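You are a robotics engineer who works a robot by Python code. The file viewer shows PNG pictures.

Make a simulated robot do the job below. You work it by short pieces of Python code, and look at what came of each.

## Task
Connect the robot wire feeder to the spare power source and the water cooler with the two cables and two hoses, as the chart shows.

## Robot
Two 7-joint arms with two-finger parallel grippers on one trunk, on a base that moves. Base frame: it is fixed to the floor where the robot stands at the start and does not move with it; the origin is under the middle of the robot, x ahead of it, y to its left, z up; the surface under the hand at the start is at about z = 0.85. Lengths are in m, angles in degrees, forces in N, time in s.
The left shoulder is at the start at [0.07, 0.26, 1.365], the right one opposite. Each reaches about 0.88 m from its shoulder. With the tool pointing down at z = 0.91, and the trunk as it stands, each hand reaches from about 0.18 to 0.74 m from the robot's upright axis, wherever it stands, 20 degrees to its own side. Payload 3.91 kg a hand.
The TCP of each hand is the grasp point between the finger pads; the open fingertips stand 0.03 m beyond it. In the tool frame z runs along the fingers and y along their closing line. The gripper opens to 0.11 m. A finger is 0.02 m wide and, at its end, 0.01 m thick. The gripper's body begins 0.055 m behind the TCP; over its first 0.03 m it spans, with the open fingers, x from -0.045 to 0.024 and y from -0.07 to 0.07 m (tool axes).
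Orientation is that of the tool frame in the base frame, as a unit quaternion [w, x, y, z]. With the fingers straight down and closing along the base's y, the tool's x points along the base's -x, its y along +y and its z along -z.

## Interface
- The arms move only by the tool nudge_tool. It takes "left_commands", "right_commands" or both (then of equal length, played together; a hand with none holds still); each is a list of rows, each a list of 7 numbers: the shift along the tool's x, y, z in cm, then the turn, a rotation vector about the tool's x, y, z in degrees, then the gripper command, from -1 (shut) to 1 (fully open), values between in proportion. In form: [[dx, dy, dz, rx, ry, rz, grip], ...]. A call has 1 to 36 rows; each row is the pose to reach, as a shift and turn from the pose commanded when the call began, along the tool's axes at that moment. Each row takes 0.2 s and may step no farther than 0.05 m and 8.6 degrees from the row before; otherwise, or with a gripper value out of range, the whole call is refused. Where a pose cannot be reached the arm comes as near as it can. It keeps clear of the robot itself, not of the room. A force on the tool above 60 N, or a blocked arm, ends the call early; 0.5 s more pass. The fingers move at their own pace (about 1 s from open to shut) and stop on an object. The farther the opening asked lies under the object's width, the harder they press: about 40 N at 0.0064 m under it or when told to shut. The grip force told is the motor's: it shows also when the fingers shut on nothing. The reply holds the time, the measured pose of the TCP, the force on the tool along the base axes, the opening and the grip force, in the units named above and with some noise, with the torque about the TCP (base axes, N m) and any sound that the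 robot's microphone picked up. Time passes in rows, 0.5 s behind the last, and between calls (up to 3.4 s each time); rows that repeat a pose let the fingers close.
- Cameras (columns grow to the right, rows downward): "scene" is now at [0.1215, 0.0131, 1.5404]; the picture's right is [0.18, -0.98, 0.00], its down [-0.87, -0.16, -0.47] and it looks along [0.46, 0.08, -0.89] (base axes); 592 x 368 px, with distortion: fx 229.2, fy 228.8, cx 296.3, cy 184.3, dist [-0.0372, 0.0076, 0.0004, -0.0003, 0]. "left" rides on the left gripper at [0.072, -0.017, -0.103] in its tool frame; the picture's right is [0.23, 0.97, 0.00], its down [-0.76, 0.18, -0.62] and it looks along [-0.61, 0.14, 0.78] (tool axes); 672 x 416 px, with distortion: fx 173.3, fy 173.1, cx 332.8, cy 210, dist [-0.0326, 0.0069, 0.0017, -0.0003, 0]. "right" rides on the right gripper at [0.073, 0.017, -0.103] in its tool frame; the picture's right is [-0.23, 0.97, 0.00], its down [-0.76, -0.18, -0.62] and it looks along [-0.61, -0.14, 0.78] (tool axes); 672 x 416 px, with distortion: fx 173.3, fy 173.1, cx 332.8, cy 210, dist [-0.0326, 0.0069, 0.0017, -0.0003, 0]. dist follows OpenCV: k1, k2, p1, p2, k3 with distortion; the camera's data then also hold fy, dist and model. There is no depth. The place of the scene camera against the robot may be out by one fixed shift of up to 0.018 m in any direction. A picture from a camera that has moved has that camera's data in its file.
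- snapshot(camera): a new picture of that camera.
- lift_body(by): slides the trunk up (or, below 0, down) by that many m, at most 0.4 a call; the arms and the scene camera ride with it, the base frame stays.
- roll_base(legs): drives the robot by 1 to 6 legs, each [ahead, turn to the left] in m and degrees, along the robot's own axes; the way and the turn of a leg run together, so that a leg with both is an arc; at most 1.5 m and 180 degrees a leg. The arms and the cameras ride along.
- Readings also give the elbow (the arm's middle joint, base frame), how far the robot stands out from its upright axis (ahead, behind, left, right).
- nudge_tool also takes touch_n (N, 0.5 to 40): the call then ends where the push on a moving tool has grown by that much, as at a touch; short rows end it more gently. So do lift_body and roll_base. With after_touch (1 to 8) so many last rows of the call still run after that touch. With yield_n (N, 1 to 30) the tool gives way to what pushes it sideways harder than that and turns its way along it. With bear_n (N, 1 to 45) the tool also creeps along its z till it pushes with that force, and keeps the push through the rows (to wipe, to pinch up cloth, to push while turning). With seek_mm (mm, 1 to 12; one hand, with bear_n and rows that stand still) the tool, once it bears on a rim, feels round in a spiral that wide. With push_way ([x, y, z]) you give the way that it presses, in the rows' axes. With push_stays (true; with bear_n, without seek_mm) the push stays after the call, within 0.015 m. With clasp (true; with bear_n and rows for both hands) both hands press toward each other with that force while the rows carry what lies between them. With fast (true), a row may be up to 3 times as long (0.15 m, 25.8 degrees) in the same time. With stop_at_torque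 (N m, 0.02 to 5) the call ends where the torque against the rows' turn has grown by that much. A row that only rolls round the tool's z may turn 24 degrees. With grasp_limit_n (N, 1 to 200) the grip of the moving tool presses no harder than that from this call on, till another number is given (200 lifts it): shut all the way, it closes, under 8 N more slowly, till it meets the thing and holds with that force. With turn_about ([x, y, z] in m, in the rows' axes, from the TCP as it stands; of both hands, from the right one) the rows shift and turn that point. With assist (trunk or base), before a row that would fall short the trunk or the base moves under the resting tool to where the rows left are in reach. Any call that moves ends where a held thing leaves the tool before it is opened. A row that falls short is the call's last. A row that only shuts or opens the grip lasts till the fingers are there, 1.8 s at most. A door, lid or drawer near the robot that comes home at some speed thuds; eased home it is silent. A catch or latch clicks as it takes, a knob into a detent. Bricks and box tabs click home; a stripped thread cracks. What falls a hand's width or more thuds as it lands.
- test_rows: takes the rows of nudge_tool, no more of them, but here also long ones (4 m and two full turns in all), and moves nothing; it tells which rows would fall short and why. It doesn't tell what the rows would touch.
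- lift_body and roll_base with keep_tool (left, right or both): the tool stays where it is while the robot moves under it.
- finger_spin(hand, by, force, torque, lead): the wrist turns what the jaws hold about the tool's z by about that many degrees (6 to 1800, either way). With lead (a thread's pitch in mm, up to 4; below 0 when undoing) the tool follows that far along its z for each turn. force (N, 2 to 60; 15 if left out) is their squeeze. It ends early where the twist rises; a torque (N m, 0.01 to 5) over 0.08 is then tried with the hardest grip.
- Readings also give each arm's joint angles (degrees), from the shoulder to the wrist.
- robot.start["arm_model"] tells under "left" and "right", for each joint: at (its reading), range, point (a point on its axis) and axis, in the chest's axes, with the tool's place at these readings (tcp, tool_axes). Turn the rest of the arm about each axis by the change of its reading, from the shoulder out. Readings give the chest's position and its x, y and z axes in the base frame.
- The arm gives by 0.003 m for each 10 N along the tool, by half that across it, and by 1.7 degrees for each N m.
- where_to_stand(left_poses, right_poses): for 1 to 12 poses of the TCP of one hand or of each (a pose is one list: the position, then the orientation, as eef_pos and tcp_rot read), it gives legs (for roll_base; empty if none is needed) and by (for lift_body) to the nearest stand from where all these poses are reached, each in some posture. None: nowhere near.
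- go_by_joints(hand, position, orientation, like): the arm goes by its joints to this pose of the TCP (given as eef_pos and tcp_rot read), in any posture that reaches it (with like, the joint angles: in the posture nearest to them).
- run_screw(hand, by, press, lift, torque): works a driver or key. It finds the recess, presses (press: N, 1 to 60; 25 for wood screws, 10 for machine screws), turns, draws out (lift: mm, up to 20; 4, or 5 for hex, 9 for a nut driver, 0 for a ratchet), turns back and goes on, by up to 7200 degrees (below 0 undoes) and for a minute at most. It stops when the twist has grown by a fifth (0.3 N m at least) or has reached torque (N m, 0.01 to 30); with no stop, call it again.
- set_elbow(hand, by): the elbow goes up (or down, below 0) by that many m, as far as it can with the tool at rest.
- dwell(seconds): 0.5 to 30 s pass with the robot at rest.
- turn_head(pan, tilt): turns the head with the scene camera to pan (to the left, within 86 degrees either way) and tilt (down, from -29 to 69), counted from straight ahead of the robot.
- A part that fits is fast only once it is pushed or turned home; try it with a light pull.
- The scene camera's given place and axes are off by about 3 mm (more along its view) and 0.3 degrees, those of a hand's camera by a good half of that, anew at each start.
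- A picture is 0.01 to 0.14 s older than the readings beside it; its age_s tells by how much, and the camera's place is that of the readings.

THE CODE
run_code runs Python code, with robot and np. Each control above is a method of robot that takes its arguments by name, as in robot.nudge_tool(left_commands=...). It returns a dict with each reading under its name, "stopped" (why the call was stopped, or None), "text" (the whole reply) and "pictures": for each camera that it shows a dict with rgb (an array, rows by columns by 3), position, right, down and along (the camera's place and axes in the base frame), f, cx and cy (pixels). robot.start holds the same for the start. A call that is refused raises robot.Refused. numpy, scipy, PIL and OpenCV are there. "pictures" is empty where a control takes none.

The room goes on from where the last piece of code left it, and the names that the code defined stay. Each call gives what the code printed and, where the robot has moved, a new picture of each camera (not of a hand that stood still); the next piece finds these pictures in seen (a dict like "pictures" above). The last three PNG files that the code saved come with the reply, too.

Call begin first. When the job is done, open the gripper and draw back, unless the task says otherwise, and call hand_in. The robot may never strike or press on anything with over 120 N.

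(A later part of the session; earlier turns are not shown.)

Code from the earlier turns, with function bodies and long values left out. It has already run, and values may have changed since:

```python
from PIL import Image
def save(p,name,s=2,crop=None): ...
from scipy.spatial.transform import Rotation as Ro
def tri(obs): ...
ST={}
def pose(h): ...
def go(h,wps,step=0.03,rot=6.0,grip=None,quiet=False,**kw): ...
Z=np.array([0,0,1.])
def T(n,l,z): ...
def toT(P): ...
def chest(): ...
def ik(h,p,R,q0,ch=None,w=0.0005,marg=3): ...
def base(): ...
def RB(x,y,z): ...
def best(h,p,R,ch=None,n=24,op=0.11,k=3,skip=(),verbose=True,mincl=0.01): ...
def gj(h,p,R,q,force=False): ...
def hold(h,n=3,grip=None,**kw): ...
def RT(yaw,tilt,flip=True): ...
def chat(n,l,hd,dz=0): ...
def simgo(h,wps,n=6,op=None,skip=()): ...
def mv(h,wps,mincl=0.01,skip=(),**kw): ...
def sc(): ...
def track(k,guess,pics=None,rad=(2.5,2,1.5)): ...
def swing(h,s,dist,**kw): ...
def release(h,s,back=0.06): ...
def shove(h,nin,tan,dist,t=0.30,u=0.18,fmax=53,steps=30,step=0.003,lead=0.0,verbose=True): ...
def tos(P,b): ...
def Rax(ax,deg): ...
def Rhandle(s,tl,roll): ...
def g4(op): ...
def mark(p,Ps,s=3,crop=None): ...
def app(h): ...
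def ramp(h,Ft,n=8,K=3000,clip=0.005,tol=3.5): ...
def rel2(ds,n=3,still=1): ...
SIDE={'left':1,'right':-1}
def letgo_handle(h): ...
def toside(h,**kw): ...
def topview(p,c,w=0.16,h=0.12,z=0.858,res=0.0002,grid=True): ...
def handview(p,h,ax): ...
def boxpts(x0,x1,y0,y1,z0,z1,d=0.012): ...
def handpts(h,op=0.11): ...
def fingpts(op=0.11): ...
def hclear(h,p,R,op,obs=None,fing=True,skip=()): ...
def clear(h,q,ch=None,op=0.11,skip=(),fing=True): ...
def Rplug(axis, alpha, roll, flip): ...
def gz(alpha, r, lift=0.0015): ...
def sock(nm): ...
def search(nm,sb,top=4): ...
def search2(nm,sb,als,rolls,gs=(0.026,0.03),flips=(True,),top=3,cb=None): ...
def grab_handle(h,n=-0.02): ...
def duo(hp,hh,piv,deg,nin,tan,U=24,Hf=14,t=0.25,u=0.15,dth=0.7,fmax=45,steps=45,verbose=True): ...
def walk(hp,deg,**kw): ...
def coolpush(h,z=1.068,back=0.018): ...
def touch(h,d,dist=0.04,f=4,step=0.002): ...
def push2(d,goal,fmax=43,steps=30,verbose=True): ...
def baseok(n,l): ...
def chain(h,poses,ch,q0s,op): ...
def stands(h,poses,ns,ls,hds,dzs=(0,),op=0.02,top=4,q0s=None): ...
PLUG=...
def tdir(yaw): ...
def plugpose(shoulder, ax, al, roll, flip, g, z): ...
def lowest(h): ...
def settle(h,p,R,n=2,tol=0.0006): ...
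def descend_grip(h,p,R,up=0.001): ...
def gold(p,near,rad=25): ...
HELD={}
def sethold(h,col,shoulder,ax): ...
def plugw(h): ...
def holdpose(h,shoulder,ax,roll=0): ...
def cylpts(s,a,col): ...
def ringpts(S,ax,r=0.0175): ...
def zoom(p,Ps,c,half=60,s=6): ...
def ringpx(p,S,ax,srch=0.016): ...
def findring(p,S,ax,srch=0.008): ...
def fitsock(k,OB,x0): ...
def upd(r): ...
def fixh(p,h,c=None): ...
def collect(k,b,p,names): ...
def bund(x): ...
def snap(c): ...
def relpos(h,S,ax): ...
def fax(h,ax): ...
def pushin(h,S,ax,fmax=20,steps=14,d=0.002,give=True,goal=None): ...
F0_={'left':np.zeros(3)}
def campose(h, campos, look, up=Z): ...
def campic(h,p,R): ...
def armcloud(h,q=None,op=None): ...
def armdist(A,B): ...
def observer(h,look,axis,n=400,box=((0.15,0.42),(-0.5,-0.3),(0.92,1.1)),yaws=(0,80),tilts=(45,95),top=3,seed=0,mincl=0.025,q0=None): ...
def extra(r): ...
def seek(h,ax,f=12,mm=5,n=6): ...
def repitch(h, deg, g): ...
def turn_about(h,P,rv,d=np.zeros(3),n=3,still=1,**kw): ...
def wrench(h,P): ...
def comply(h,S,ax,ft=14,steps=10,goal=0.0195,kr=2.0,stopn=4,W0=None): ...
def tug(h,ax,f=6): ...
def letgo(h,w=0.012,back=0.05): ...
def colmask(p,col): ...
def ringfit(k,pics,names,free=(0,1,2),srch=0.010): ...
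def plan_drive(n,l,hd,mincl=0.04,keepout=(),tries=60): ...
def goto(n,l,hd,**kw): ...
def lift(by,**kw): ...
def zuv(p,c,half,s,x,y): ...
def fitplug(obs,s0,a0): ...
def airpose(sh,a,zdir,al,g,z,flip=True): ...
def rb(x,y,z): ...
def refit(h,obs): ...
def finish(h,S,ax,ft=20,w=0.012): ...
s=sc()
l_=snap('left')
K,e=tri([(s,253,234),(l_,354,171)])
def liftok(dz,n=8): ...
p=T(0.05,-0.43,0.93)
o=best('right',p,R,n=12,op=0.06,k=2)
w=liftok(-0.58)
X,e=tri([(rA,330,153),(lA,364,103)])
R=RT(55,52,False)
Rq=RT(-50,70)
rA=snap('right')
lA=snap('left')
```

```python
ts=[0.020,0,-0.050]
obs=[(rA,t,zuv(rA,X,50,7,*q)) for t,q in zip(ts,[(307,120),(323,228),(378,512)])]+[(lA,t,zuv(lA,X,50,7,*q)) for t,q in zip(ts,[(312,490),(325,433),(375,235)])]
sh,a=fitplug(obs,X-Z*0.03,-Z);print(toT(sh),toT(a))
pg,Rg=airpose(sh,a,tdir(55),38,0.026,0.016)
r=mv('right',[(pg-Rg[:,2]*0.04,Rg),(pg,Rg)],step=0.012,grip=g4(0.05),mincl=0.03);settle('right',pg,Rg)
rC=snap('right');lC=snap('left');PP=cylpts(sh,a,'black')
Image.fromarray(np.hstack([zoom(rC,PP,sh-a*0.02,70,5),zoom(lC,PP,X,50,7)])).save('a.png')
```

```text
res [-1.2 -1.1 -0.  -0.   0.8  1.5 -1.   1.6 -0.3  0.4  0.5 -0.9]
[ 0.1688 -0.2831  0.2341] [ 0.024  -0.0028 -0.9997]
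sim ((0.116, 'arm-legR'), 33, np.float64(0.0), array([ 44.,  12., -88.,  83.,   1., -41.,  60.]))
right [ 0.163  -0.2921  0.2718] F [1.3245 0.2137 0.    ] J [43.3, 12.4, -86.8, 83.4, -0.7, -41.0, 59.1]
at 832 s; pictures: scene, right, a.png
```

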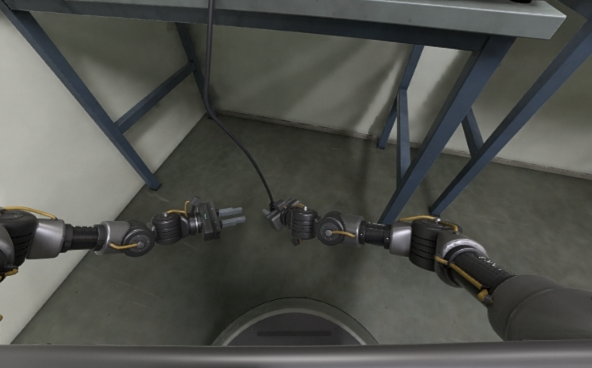

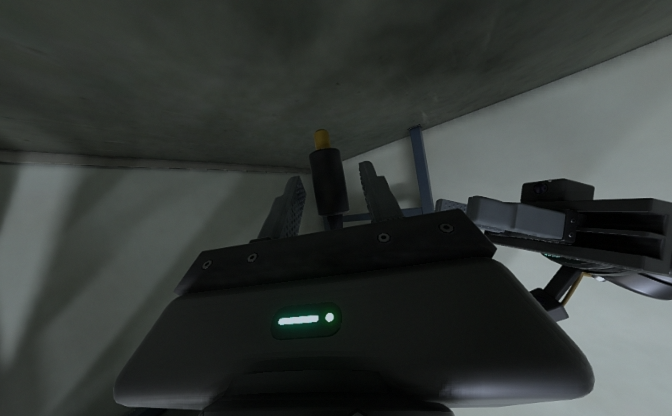

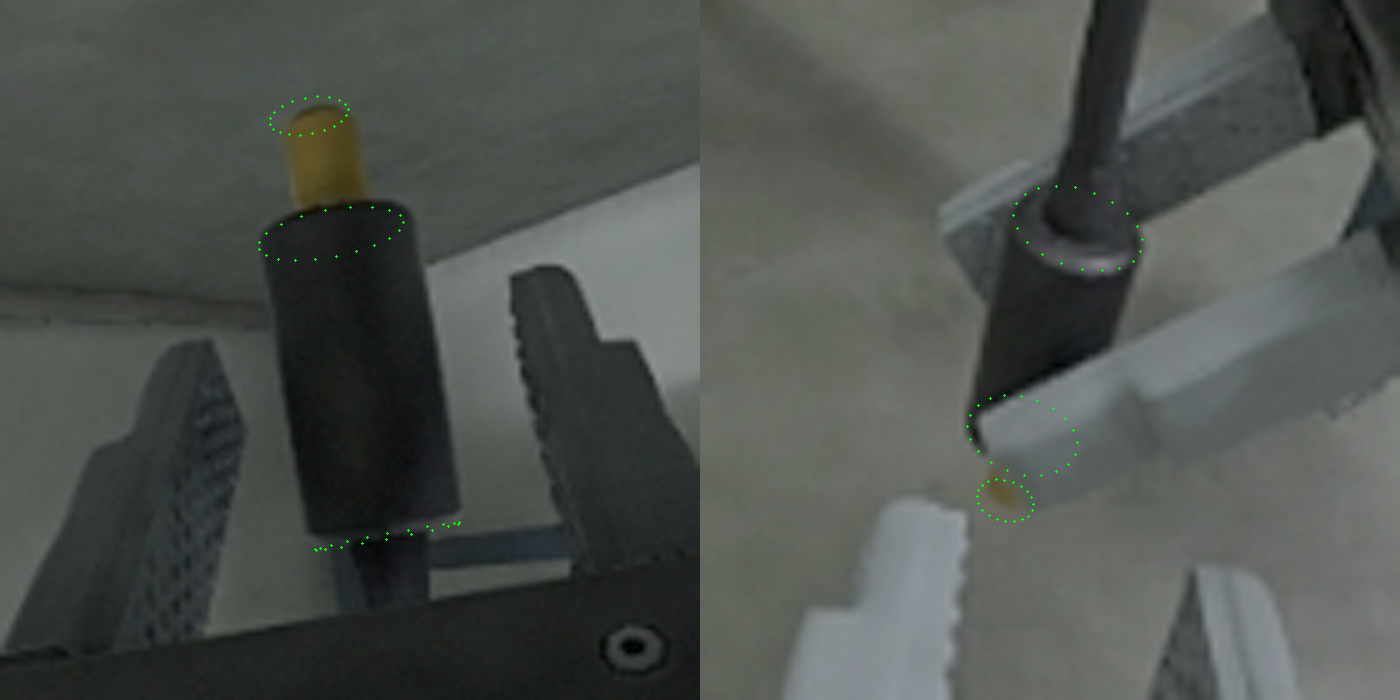

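```python
hold('right',7,grip=-1);print(ST['right_opening'],ST['right_gripper_force'])
sethold('right','black',sh+a*0.0005,a)
rC=snap('right');lC=snap('left');sh2,a2=plugw('right');PP=cylpts(sh2,a2,'black')
Image.fromarray(np.hstack([zoom(rC,PP,sh-a*0.02,70,5),zoom(lC,PP,X,50,7)])).save('a.png')
r=mv('left',[(T(0.0,-0.06,0.42),RT(-45,55))],step=0.04,mincl=0.03)
r=mv('right',[(T(0.10,-0.38,0.37),None)],step=0.02,mincl=0.03)
w=liftok(0.58);print(w)
if w[0]>0.04: lift(0.29)
```

```text
0.0244 40.1
held [0.0226 0.     0.0313] [0.7922 0.     0.6102] alpha 37.6
sim ((0.253, 'arm-lwall'), 27, np.float64(0.0), array([  81.,   77., -119.,  115.,   -7.,   11., -120.]))
left [ 0.0014 -0.0608  0.4185] F [-1.0853  0.5497  0.4   ] J [80.3, 76.9, -118.2, 114.5, -7.8, 11.4, -119.9]
sim ((0.118, 'arm-legR'), 24, np.float64(0.0), array([ 43.,  27., -85., 118.,  -3., -60.,  62.]))
right [ 0.0995 -0.3809  0.3688] F [ 0.3703  0.5127 -0.8   ] J [43.3, 27.4, -85.7, 117.9, -2.8, -60.6, 61.5]
(0.078, 'right', 'fing-table', np.float64(0.43))
chest [-0.1827, -0.5791, 1.0311] None
at 841 s; pictures: scene, right, left, a.png
```

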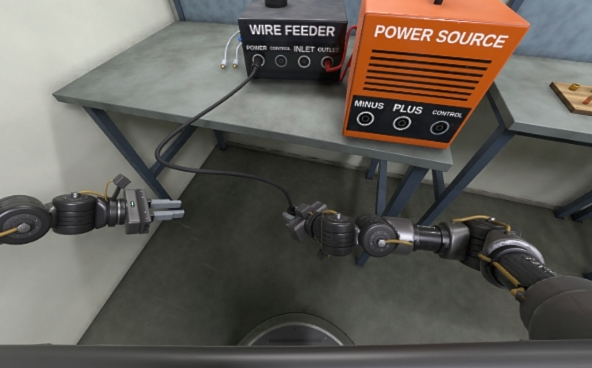

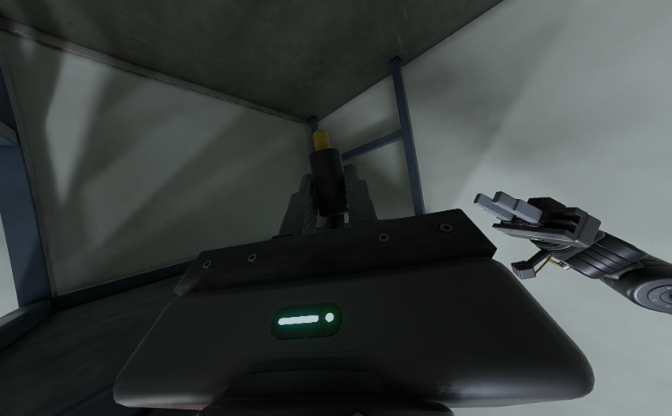

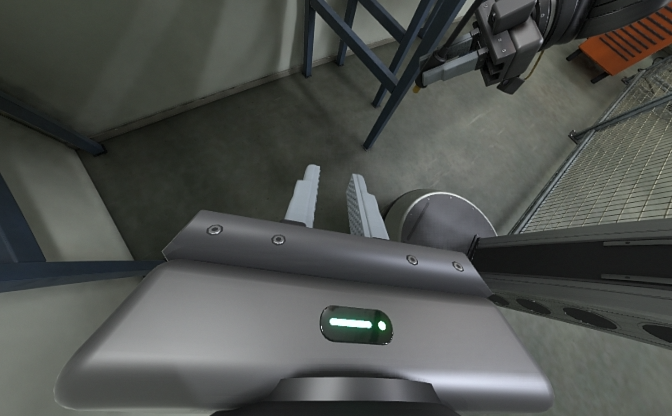

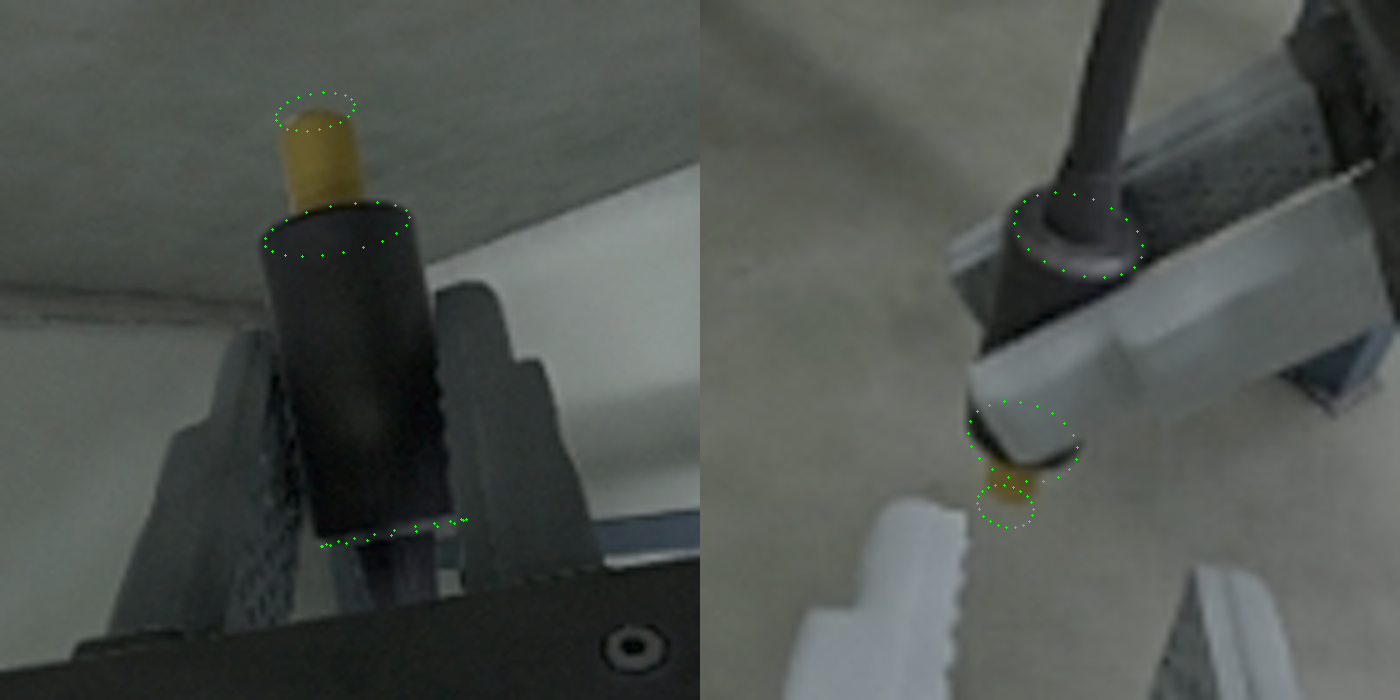

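```python
S,ax=sock('PLUS');u=np.cross(Z,ax);print(toT(S))
for roll in(0,-25,-45):
    pp,Rp=holdpose('right',S-ax*0.03,ax,roll);print(roll,hclear('right',pp+ax*0.03,Rp,0.0244,fing=False)[:2])
    for st in[(-0.349,-0.495,15,0),(-0.42,-0.5,10,0),(-0.42,-0.5,10,-0.1)]:
        o=best('right',pp,Rp,chat(*st),n=8,op=0.0244,k=1)
pp,Rp=holdpose('right',S-ax*0.03,ax,-30)
print(np.degrees(Ro.from_matrix(pose('right')[1].T@Rp).as_rotvec()))
print(simgo('right',[(T(0.10,-0.45,0.66),Rp)],n=10))
```

```text
[ 0.242  -0.5961  0.9175]
0 [(0.027, 'hand-source'), (0.079, 'wrist-source')]
   16 [  73.   30. -116.  115.  -68.  -65.    7.] [ 0.14 -0.8   1.25] [(0.057, 'hand-source'), (0.1, 'arm-source')]
   27 [  79.   26. -120.  100.  -46.  -52.  -19.] [ 0.06 -0.82  1.28] [(0.057, 'hand-source'), (0.109, 'wrist-source')]
   18 [  89.   27. -113.  111.  -66.  -47.   -3.] [ 0.06 -0.83  1.25] [(0.057, 'hand-source'), (0.109, 'wrist-source')]
-25 [(0.027, 'hand-source'), (0.079, 'wrist-source')]
   27 [  6.  39. -31. 117. -26. -53. -84.] [-0.1  -0.93  1.07] [(0.057, 'hand-source'), (0.106, 'hand-table')]
   30 [ 26.  37. -45. 101. -31. -46. -77.] [-0.11 -0.92  1.09] [(0.057, 'hand-source'), (0.106, 'hand-table')]
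   30 [ 51.  45. -64. 113. -48. -46. -43.] [-0.04 -0.95  1.09] [(0.057, 'hand-source'), (0.106, 'hand-table')]
-45 [(0.027, 'hand-source'), (0.069, 'hand-table')]
   30 [  49.   56. -108.  112.   23.  -28.  -61.] [ 0.03 -0.97  1.2 ] [(0.057, 'hand-source'), (0.083, 'hand-table')]
   30 [ 17.  36. -33.  97. -29. -24. -78.] [-0.16 -0.93  1.07] [(0.057, 'hand-source'), (0.083, 'hand-table')]
   30 [ 23.  39. -28. 110. -44. -32. -61.] [-0.13 -0.94  1.  ] [(0.057, 'hand-source'), (0.083, 'hand-table')]
[  -1.5475   17.1478 -123.4956]
((0.016, 'arm-table'), 12, np.float64(0.0), array([  71.,   17., -107.,  125.,  -72.,  -74.,   32.]))
at 841 s; pictures: none, as the robot has not moved
```

```python
lift(0.29)
pp,Rp=holdpose('right',S-ax*0.03,ax,-35)
R0=pose('right')[1];Rm=R0@Ro.from_rotvec(Ro.from_matrix(R0.T@Rp).as_rotvec()*0.5).as_matrix()
w=[(T(0.11,-0.45,0.94),Rm),(pp-ax*0.04,Rp)]
print(simgo('right',w,n=8))
r=mv('right',w,step=0.02,mincl=0.03)
r_=snap('right');s=sc()
```

```text
chest [-0.1833, -0.58, 1.3229] None
((0.069, 'fing-table'), 16, np.float64(0.0), array([  51.,   59., -107.,  128.,   19.,  -48.,  -68.]))
sim ((0.069, 'fing-table'), 16, np.float64(0.0), array([  50.,   59., -106.,  128.,   19.,  -48.,  -68.]))
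right [ 0.1377 -0.6092  0.9272] F [ 1.5096  0.4701 -0.6   ] J [51.6, 58.5, -108.4, 127.7, 20.9, -48.3, -68.8]
at 851 s; pictures: scene, right, left
```

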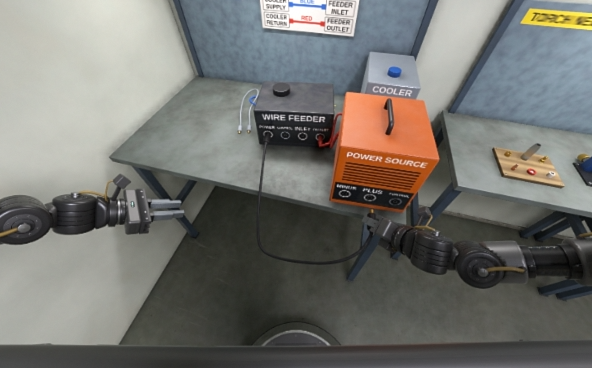

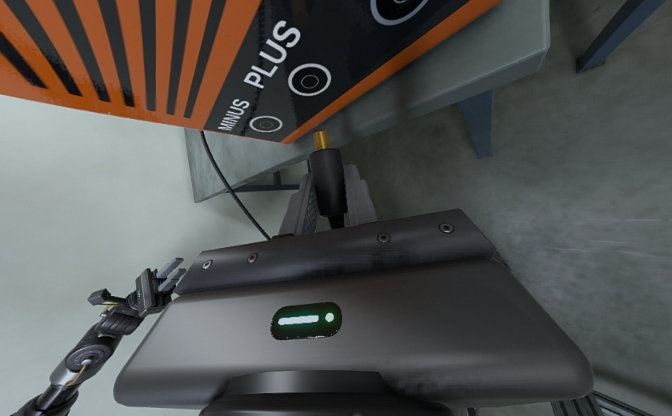

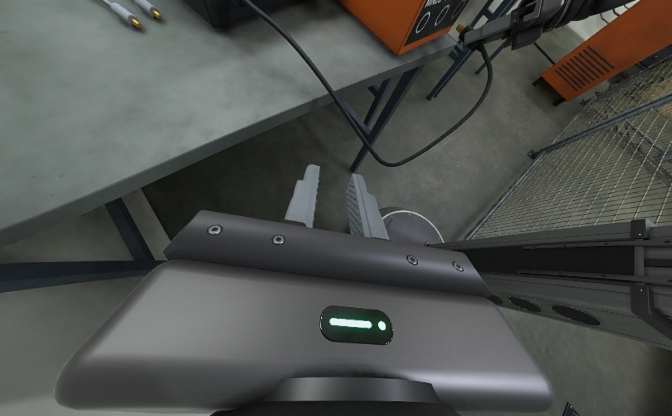

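```python
r0=snap('right')
r=mv('left',[(T(0.11,-0.43,0.97),RT(-58,68))],step=0.035,mincl=0.03,grip=-1)
r=mv('right',[(pp-ax*0.005,Rp)],step=0.012,mincl=0.02)
r1=snap('right');l1=snap('left')
ringfit('source',[r0,r1,l1],['PLUS','SCTRL'])
S,ax=sock('PLUS');u=np.cross(Z,ax);sh2,a2=plugw('right');PP=np.vstack([cylpts(sh2,a2,'black'),ringpts(S,ax)])
Image.fromarray(np.hstack([zoom(r1,PP,sh2,50,7),zoom(l1,PP,sh2,35,10)])).save('a.png')
```

```text
sim ((0.091, 'fing-source'), 25, np.float64(0.0), array([  65.,   26., -112.,  106.,    9.,  -15., -117.]))
left [ 0.111  -0.4307  0.969 ] F [-0.3162 -0.0057  0.1   ] J [65.2, 25.4, -111.8, 106.3, 8.9, -15.5, -117.0]
sim ((0.046, 'fing-source'), 18, np.float64(0.0), array([  57.,   58., -108.,  122.,   11.,  -44.,  -59.]))
right [ 0.1681 -0.608   0.9271] F [ 0.5967  0.2322 -0.7   ] J [56.4, 58.1, -107.6, 123.2, 11.2, -44.9, -59.3]
source [ 0.3729 -0.5864  3.5448] from start [-0.0876  0.0036  4.1448] ['PLUS', 'PLUS', 'SCTRL', 'PLUS', 'SCTRL'] [-0.3 -0.3 -0.7  0.1 -0.4 -0.1  1.7 -1.2  1.1 -0.8]
at 855 s; pictures: scene, right, left, a.png
```

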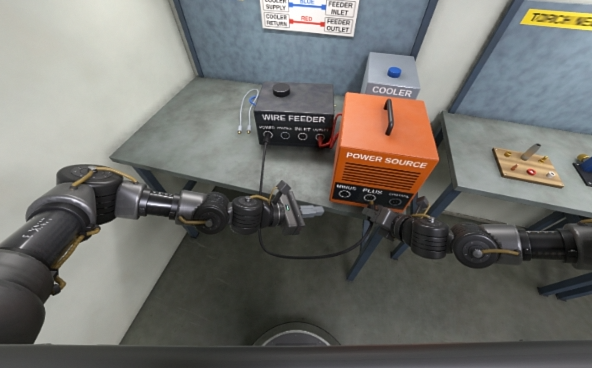

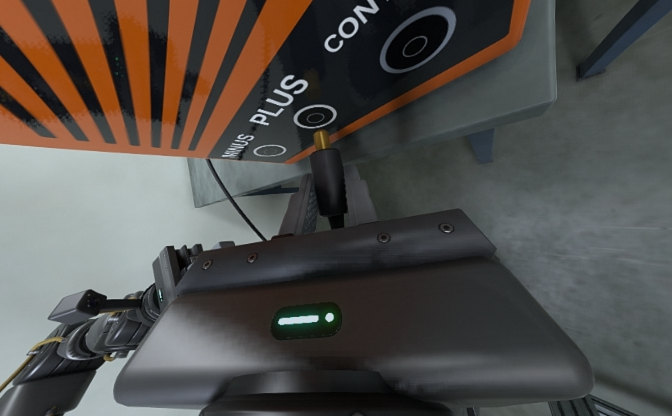

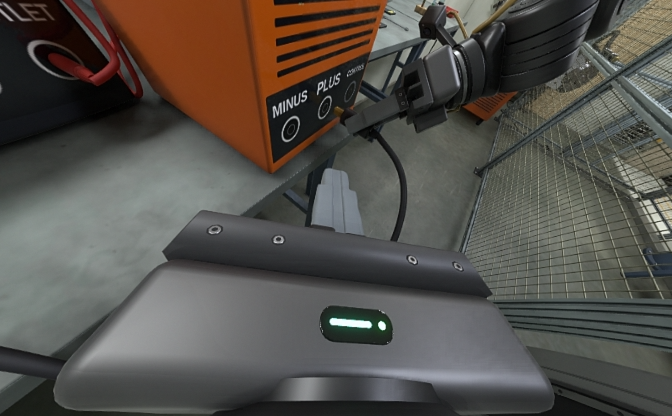

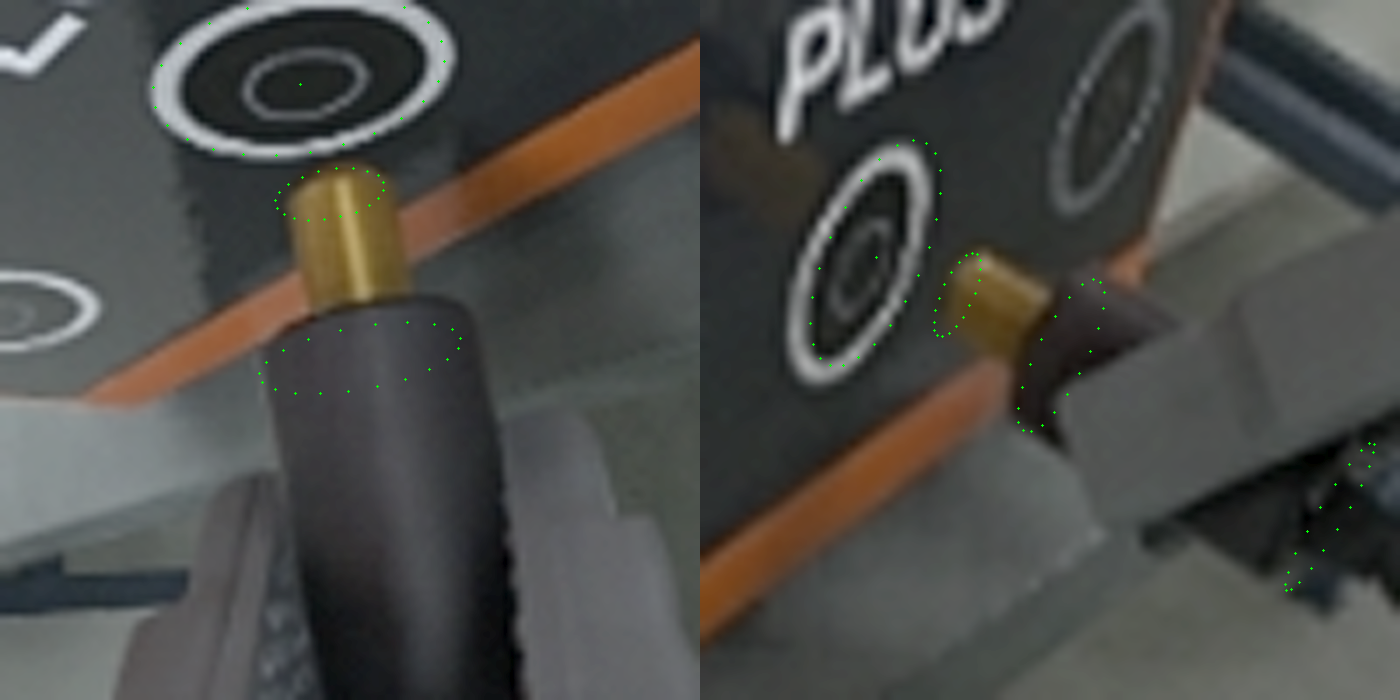

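```python
Sh,e=tri([(r1,*zuv(r1,sh2,50,7,305,85)),(l1,*zuv(l1,sh2,35,10,160,266))]);print('hole',toT(Sh),e,toT(Sh-S))
Tp,e=tri([(r1,*zuv(r1,sh2,50,7,338,190)),(l1,*zuv(l1,sh2,35,10,265,287))]);print('tip',toT(Tp),e,toT(Tp-(sh2+a2*0.02)))
d=Tp-Sh;print(d@ax,d@u,d[2])
PLUG['black']['pl']=0.018
refit('right',[(r1,0.018,zuv(r1,sh2,50,7,338,190)),(r1,0,zuv(r1,sh2,50,7,375,335)),(l1,0.018,zuv(l1,sh2,35,10,265,287)),(l1,0,zuv(l1,sh2,35,10,365,345)),(l1,-0.05,zuv(l1,sh2,35,10,640,520))])
print(relpos('right',Sh,ax))
```

```text
hole [ 0.2402 -0.5931  0.9154] [0.0004, 0.0004] [ 0.0014  0.0016 -0.0021]
tip [ 0.2243 -0.5995  0.9185] [0.0001, 0.0001] [-0.0001 -0.0019  0.0006]
-0.016227568057190563 -0.0053228652272724105 0.003064504630763798
refit s [0.0247 0.0012 0.0309] was [0.0226 0.     0.0313] ang 36.7 was 37.6 [-0.2  0.2 -1.4  1.1  0.4 -0.  -0.4 -0.1 -1.5 -1.  -0.2  1.7]
[-0.0166 -0.0045  0.004 ]
at 855 s; pictures: none, as the robot has not moved
```

```python
p,R=pose('right');tg=p+u*0.0045-Z*0.003+ax*0.011
go('right',[(tg,R)],step=0.004,quiet=True,touch_n=6);settle('right',tg,R);print(relpos('right',Sh,ax))
r1=snap('right');l1=snap('left');sh2,a2=plugw('right');PP=np.vstack([cylpts(sh2,a2,'black'),ringpts(Sh,ax)])
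Image.fromarray(np.hstack([zoom(r1,PP,Sh,35,10),zoom(l1,PP,Sh,25,14)])).save('a.png')
```

```text
[-0.0061  0.0014  0.0006]
at 858 s; pictures: scene, right, a.png
```

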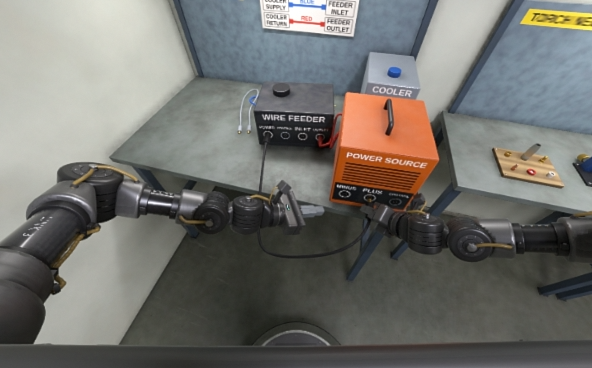

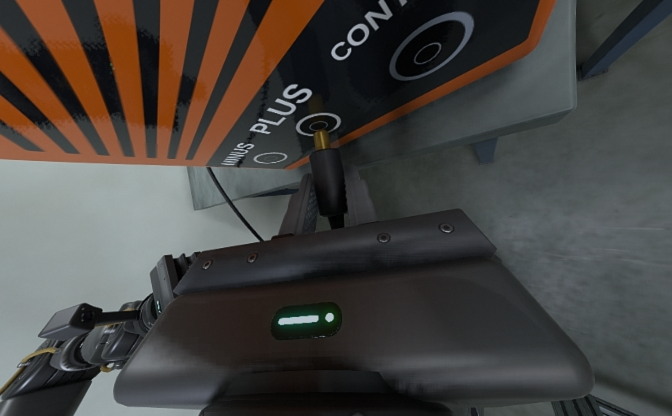

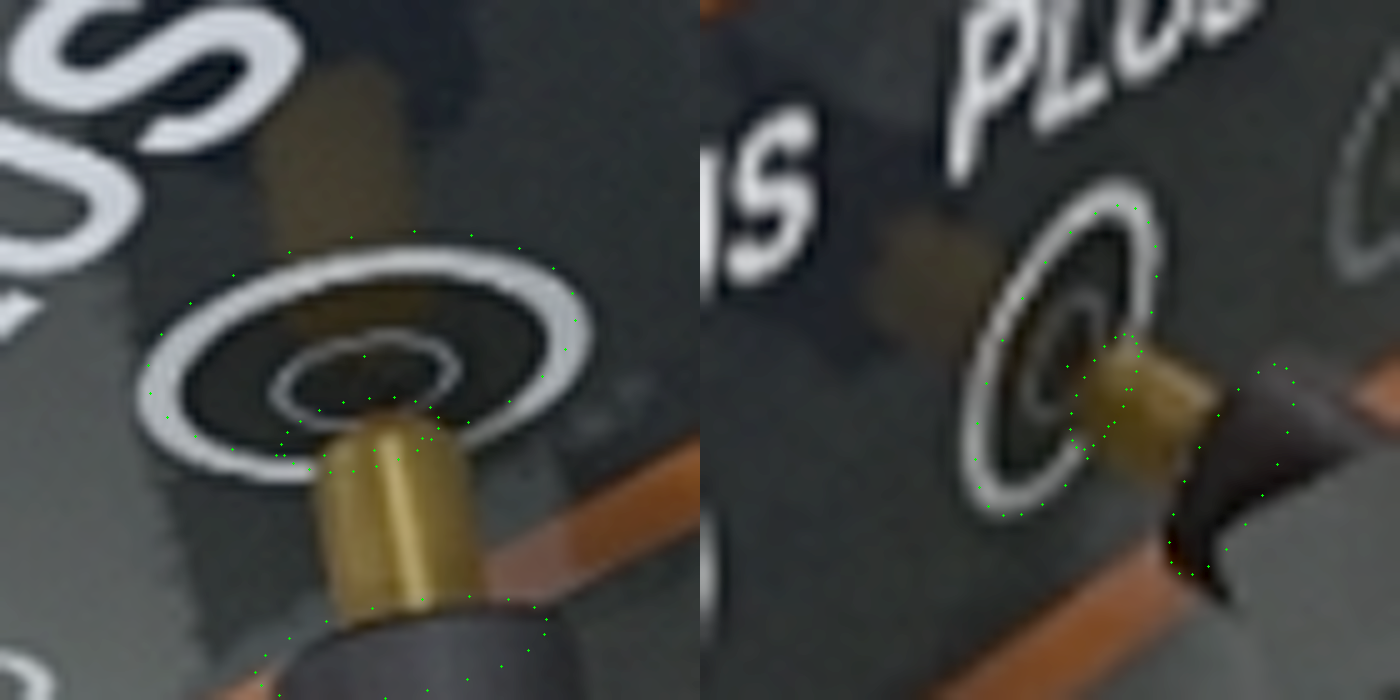

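```python
S=Sh;hold('right',3);F0_['right']=app('right');print(fax('right',ax));W0=wrench('right',S);print(W0)
pushin('right',S,ax,fmax=8,steps=9,d=0.002)
if relpos('right',S,ax)[0]>0.002: comply('right',S,ax,ft=26,steps=12,kr=3,stopn=2,W0=(W0[0]*0,W0[1]))
r1=snap('right');l1=snap('left')
Image.fromarray(np.hstack([zoom(r1,None,Sh,35,10),zoom(l1,None,Sh,25,14)])).save('a.png')
```

```text
[ 0.  -1.1  1.1]
(array([-0.4,  1. , -1.1]), array([ 0.0699, -0.1462, -0.2374]))
0 [-0.0033  0.0009  0.0006] [-0.1 -0.3  1. ] [0.02, -0.1, -0.17] 
1 [-0.0011 -0.0003  0.0007] [0.2 0.2 0.9] [0.04, -0.08, -0.15] 
2 [0.0005 0.0008 0.0019] [-1.2 -1.7  1.5] [0.03, -0.07, -0.19] 
3 [0.0015 0.0003 0.0011] [ 0.6 -0.3 -0.3] [0.03, -0.09, -0.15] 
4 [0.0046 0.0011 0.0014] [ 2.2 -1.8 -0.2] [0.11, -0.13, -0.06] 
5 [0.0035 0.0002 0.0016] [ 4.4 -2.  -1.8] [0.06, -0.13, -0.06] 
6 [0.0048 0.0001 0.0011] [ 6.2 -1.   0.1] [0.05, -0.06, -0.07] 
7 [ 0.0106 -0.0001  0.001 ] [ 3.4 -1.2 -0.4] [0.04, -0.12, -0.07] 
8 [0.0106 0.0012 0.0009] [ 4.4 -1.6 -1.4] [0.05, -0.12, -0.07] 
0 [ 0.0119 -0.      0.0018] F [ 8.7 -0.3  1.2] M(u,z) -0.11 -0.12 pitch -0.1 
1 [0.0123 0.0014 0.0006] F [10.9 -0.3 -0.3] M(u,z) -0.15 -0.17 pitch -0.1 
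2 [ 0.0119 -0.0005  0.0013] F [14.2 -0.3 -1.2] M(u,z) -0.1 -0.17 pitch -0.4 
3 [0.0131 0.0012 0.0022] F [18.1  0.3 -2.3] M(u,z) -0.16 -0.17 pitch -0.7 
  >> heard: snap
4 [0.0174 0.0002 0.0025] F [15.7  0.8 -1. ] M(u,z) -0.18 -0.24 pitch -0.4 
5 [0.0175 0.0003 0.0025] F [20.   0.9 -1.2] M(u,z) -0.27 -0.29 pitch -0.5 
6 [0.0175 0.0005 0.0025] F [23.7 -1.4  0.8] M(u,z) -0.38 -0.43 pitch -0.6 
7 [0.0175 0.0003 0.0025] F [24.7  1.1  0.4] M(u,z) -0.18 -0.27 pitch -0.0 
8 [0.0175 0.0003 0.0025] F [26.   0.4  1.7] M(u,z) -0.23 -0.31 pitch -0.0
at 877 s; pictures: scene, right, left, a.png
```

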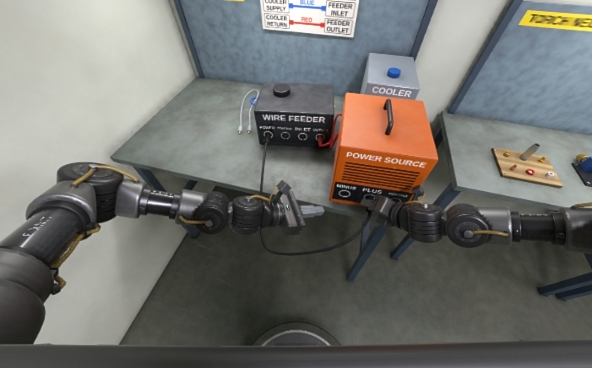

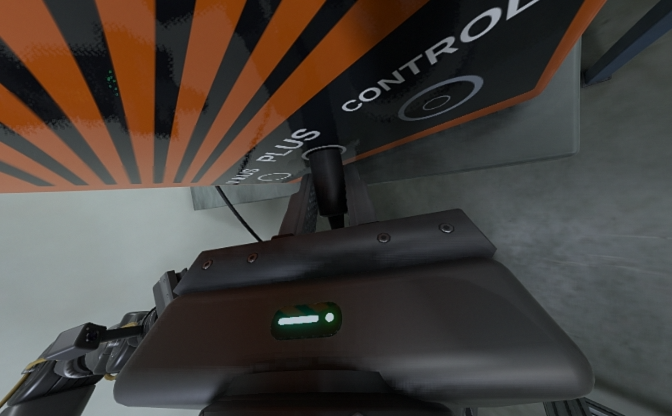

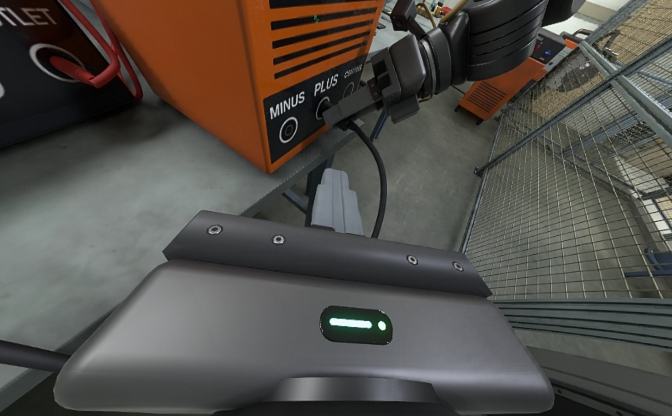

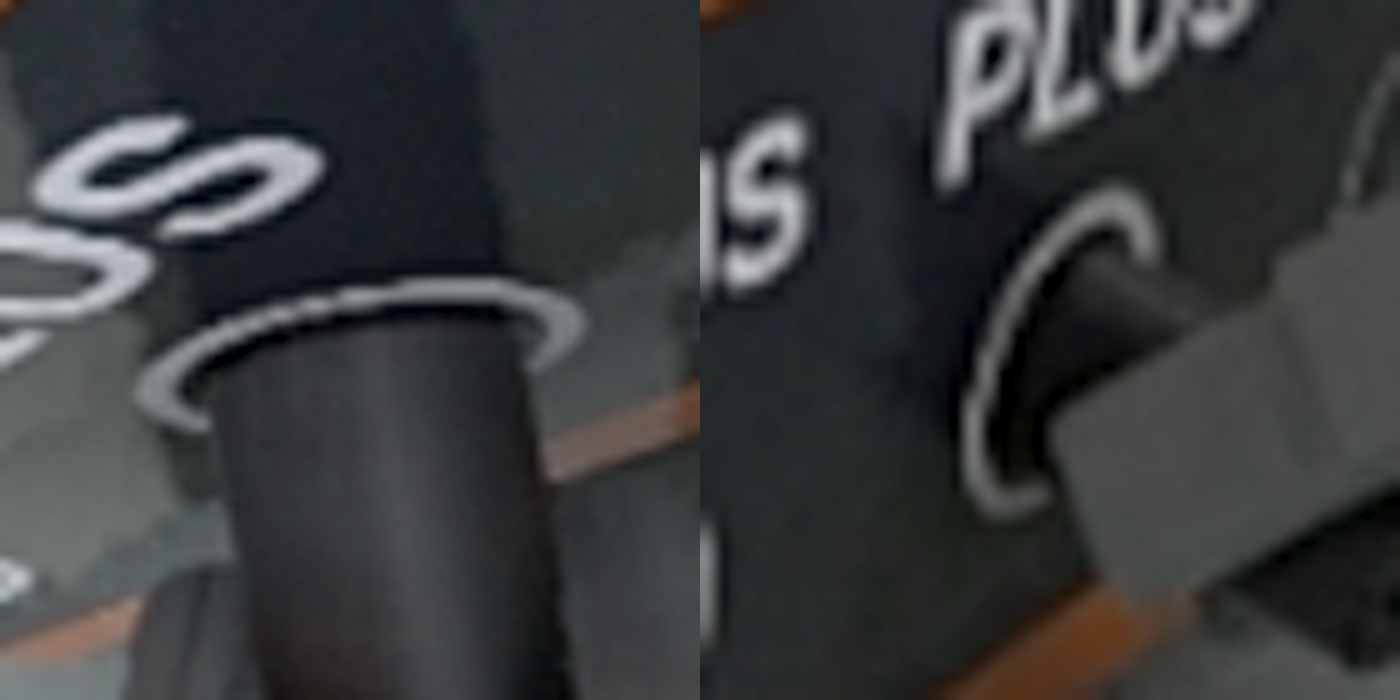

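```python
finish('right',S,ax,ft=22,w=0.016)
p,R=pose('right')
r=mv('right',[(p-R[:,2]*0.06,R)],step=0.012,mincl=0.003,touch_n=6);HELD.pop('right',None)
r=mv('left',[(T(0.12,-0.25,1.1),RT(-45,40))],step=0.035,mincl=0.03)
r=mv('right',[(T(0.14,-0.68,1.05),None),(T(0.15,-0.66,1.27),RT(50,50))],step=0.035,mincl=0.02)
s=sc();save(s,'a.png',3,crop=(190,60,470,290))
```

```text
0 [ 0.0174 -0.0003  0.001 ] F [24.1 -1.9  0.1] M(u,z) -0.02 -0.29 pitch 0.1 
1 [ 0.0174 -0.0002  0.001 ] F [23.7  0.6 -3.2] M(u,z) 0.12 -0.26 pitch 0.3 
2 [ 0.0174 -0.0003  0.0011] F [19.9  0.2 -0.7] M(u,z) 0.01 -0.07 pitch 0.2 
tug [-5.8 -1.   5. ] moved -0.001
holds True
0 [0.0166 0.0003 0.0021] F [ 0.1 -0.5  0.4] M(u,z) 0.05 -0.02 pitch 1.2 
1 [0.0166 0.0004 0.0021] F [ 6.5 -0.3  2.6] M(u,z) -0.11 -0.11 pitch 1.2 
2 [0.0165 0.0003 0.0021] F [10.5  0.7  0.1] M(u,z) -0.09 -0.1 pitch 1.2 
F [-0.6508 -0.7392  0.8   ]
sim ((0.016, 'fing-source'), 15, np.float64(0.0), array([  60.,   63., -107.,  129.,    7.,  -46.,  -56.]))
right [ 0.1654 -0.6303  0.9608] F [-0.376  -0.1966  1.1   ] J [60.4, 63.2, -107.9, 128.9, 7.7, -46.5, -56.3]
sim ((0.104, 'fing-source'), 23, np.float64(0.0), array([ 104.,   40., -115.,  121.,  -32.,  -11.,  -75.]))
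left [ 0.1194 -0.2466  1.0982] F [-1.3302  0.1025 -0.2   ] J [102.9, 40.4, -114.6, 120.8, -32.5, -11.1, -75.5]
NOT MOVED ((0.053, 'fing-source'), 1, np.float64(0.184), array([ 162.,   66., -146.,  143.,  -37.,   -6.,  -51.])) right hand would fall short: row 4, 5, 6, 7, 8, 9, 10, 11 (row 4: joint 4 at its end (1 is at the shoulder); short by 0.015 m and 4.0 degrees; another posture of the arm reaches the last pose; with assist the robot looks for a place from which the rows are in reach)
at 896 s; pictures: scene, right, left, a.png
```

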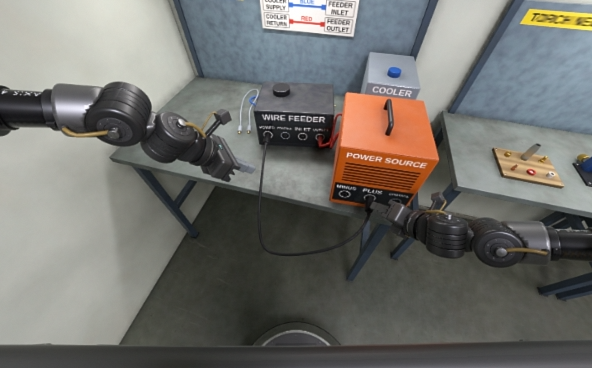

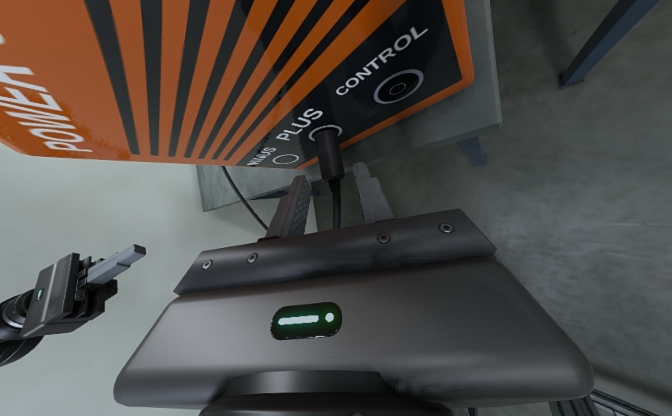

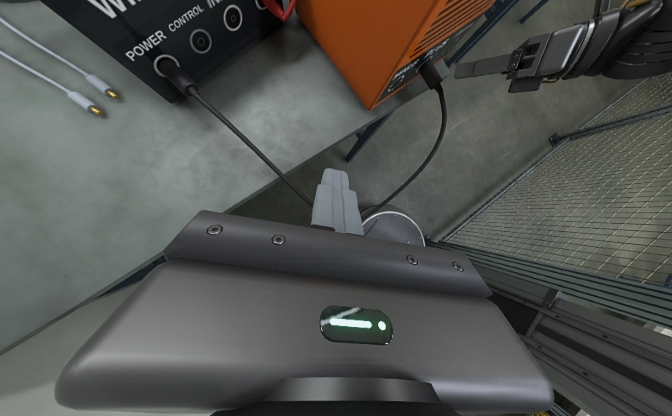

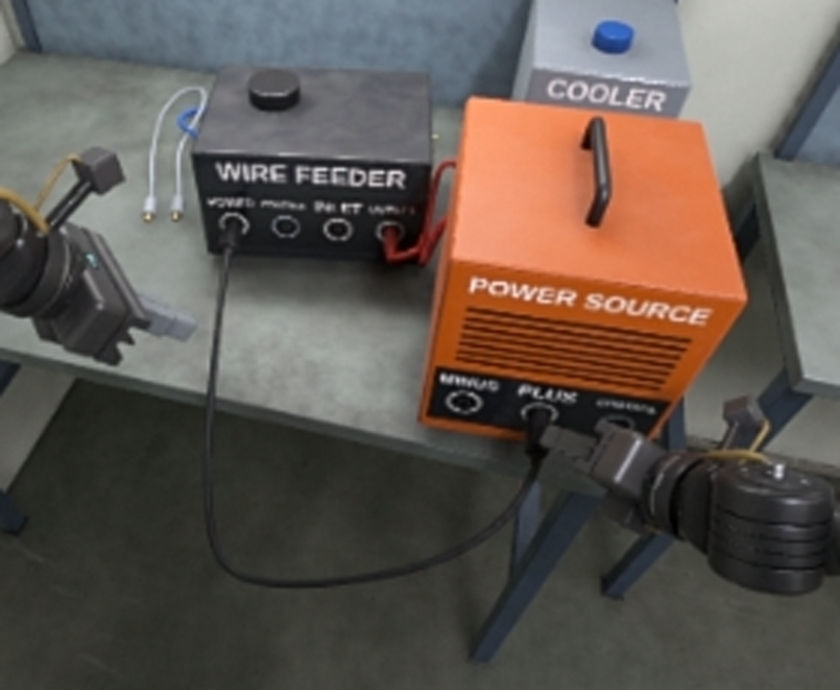

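```python
for tg,R in[(T(0.13,-0.55,1.25),RT(70,65)),(T(0.15,-0.5,1.25),RT(70,60))]:
    print(simgo('right',[(T(0.15,-0.61,1.03),RT(55,60)),(tg,R)]))
r=mv('right',[(T(0.15,-0.61,1.03),RT(55,60)),(T(0.15,-0.5,1.27),RT(70,60))],step=0.035,mincl=0.02)
r=mv('left',[(T(0.12,-0.2,1.2),RT(-35,35))],step=0.035,mincl=0.03)
print(plan_drive(-0.12,-0.3,0,tries=200))
```

```text
((0.044, 'fing-source'), 1, np.float64(0.001), array([ 123.,   64., -123.,  143.,  -16.,  -16.,  -75.]))
((0.044, 'fing-source'), 4, np.float64(0.0), array([108.,  55., -98., 137., -34., -16., -65.]))
sim ((0.044, 'fing-source'), 3, np.float64(0.0), array([111.,  54., -97., 137., -36., -14., -62.]))
right [ 0.1492 -0.4981  1.2702] F [ 0.6209  0.6438 -0.3   ] J [111.1, 53.9, -96.5, 137.0, -36.2, -14.5, -61.2]
sim ((0.229, 'fing-source'), 22, np.float64(0.0), array([ 119.,   42., -112.,  121.,  -46.,   -0.,  -59.]))
left [ 0.1203 -0.1994  1.2021] F [ 0.4529 -0.5611  0.8   ] J [119.1, 42.4, -112.1, 121.4, -46.6, -0.4, -58.8]
route [[0.0, 25.4], [0.3, 0.0], [0.0, -40.4]] clear 0.115
[[0, np.float64(25.404501112154875)], [np.float64(0.3006765243667113), 0], [0, np.float64(-40.404501112154875)]]
at 901 s; pictures: scene, right, left
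```

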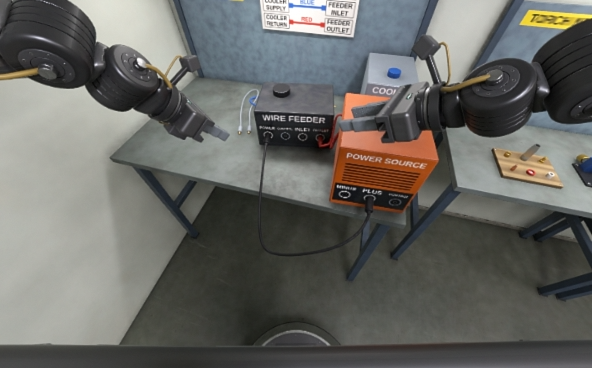

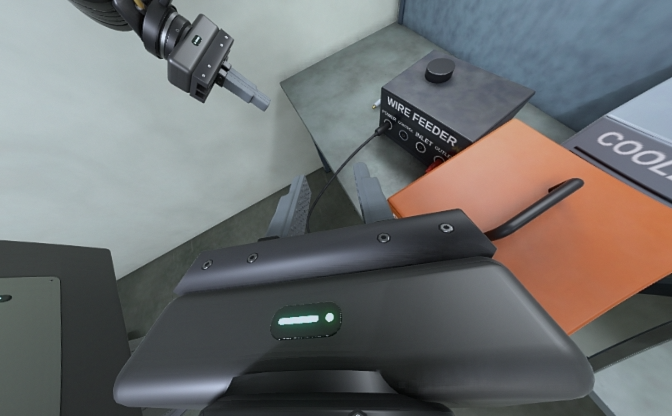

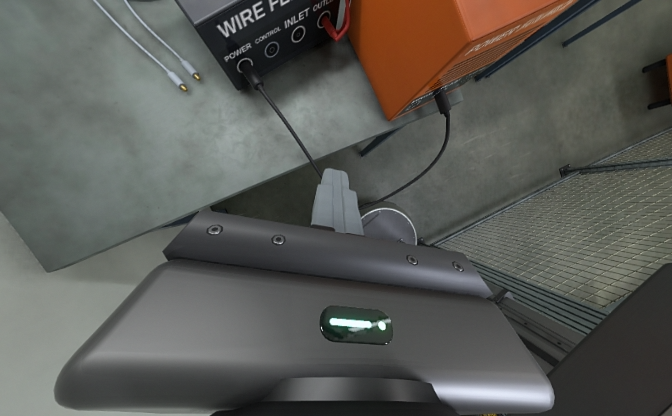

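```python
r=goto(-0.12,-0.3,0,tries=200)
upd(robot.turn_head(pan=15,tilt=45))
pk,Rk=T(0.521,-0.008,0.858),RT(16,8)
print(toT(pose('left')[0]),toT(pose('right')[0]))
r=mv('left',[(pk-Rk[:,2]*0.02+Z*0.10,Rk)],step=0.035,mincl=0.02,grip=g4(0.036))
l_=snap('left')
Image.fromarray(topview(l_,(0.53,-0.025),0.16,0.14)).save('a.png')
print(simgo('left',[(T(0.56,0.05,1.15),RT(0,30)),(T(0.56,0.1,1.4),RT(-10,70)),(T(0.52,0.12,1.56),RT(-10,90))]))
```

```text
route [[0.0, 25.4], [0.3, 0.0], [0.0, -40.4]] clear 0.115
base [-0.1251 -0.308   0.    ] 0.9 None
[ 0.4067 -0.1298  1.2022] [ 0.3604 -0.4261  1.2705]
sim ((0.049, 'hand-feeder'), 25, np.float64(0.0), array([  95.,   24., -122.,   72.,  -59.,    6.,  -25.]))
left [ 0.5168 -0.0107  0.9792] F [ 0.6266  0.3276 -0.2   ] J [94.3, 24.5, -121.0, 71.8, -59.6, 5.6, -25.1]
((0.063, 'hand-feeder'), 25, np.float64(0.0), array([ 138.,   64., -106.,   99.,  -32.,  -15.,  -66.]))
at 911 s; pictures: scene, right, left, a.png
```

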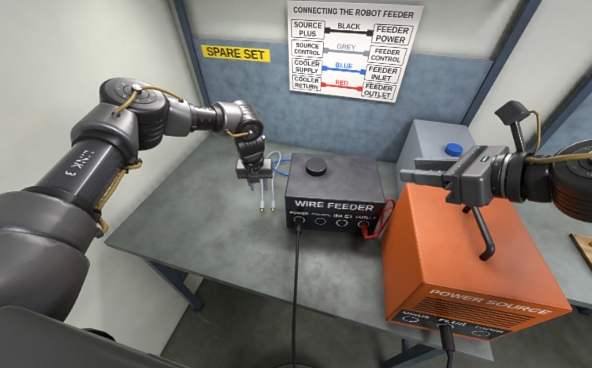

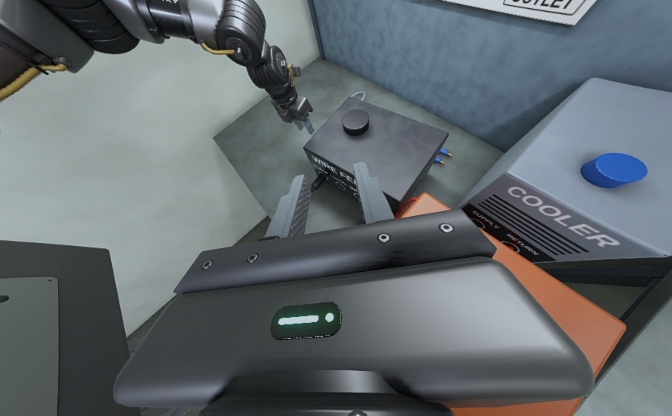

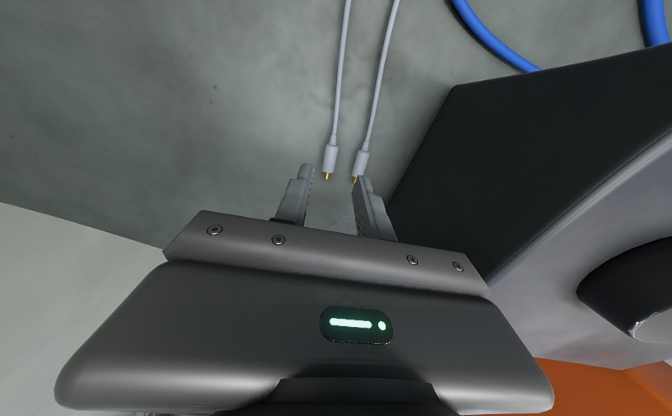

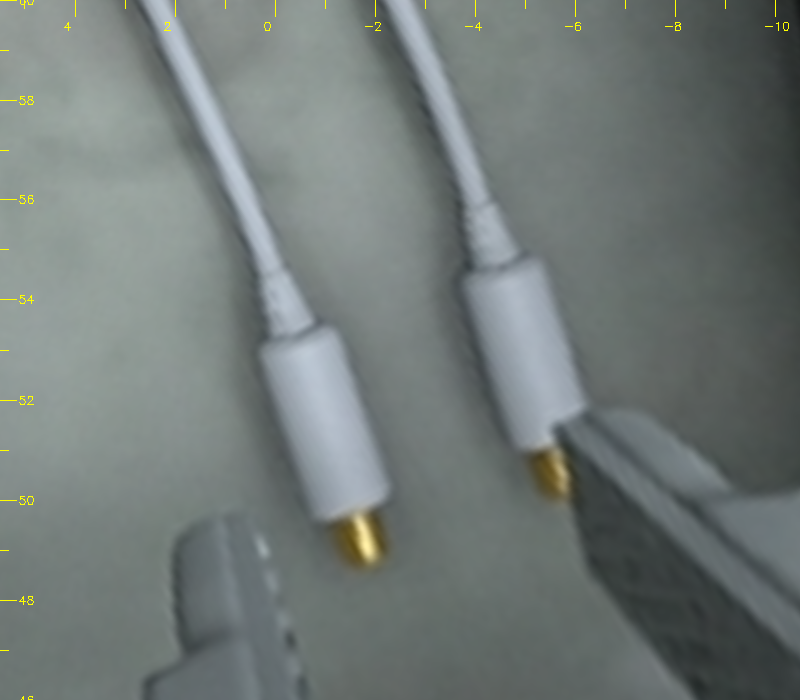

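```python
pk,Rk=T(0.5165,-0.010,0.858),RT(17,8)
pg=pk-Rk[:,2]*gz(8,0.008)
hold('left',3,grip=g4(0.031))
r=mv('left',[(pg+Z*0.035,Rk)],step=0.015,mincl=0.01)
descend_grip('left',pg,Rk)
sethold('left','grey',T(0.500,-0.015,0.858),tdir(-163))
r=mv('left',[(pose('left')[0]+Z*0.08,None)],step=0.012,mincl=-1)
print(ST['left_opening'])
s=sc();save(s,'a.png',4,crop=(180,100,400,260))
```

```text
sim ((0.036, 'fing-table'), 25, np.float64(0.0), array([  88.,   23., -122.,   67.,  -55.,    3.,  -25.]))
left [ 0.5143 -0.0103  0.9156] F [0.3347 0.7335 0.4   ] J [89.3, 22.5, -124.8, 68.1, -53.2, 4.3, -24.0]
err [-0.0004  0.0013  0.    ]
left touch [ 0.5174 -0.0089  0.8518] went 0.0151
lowest 0.8504
grip 0.0162 40.2 [0.3888 1.2405 1.4   ] lowest 0.8521
held [-0.0181  0.      0.0229] [-0.9906  0.     -0.1371] alpha -7.9
sim ((0.015, 'fing-table'), 22, np.float64(0.0), array([  94.,   24., -123.,   72.,  -58.,    6.,  -23.]))
left [ 0.5136 -0.0096  0.9622] F [ 0.5013  0.2621 -0.3   ] J [94.0, 24.5, -122.3, 72.5, -58.2, 5.1, -23.3]
0.0162
at 923 s; pictures: scene, left, a.png
```

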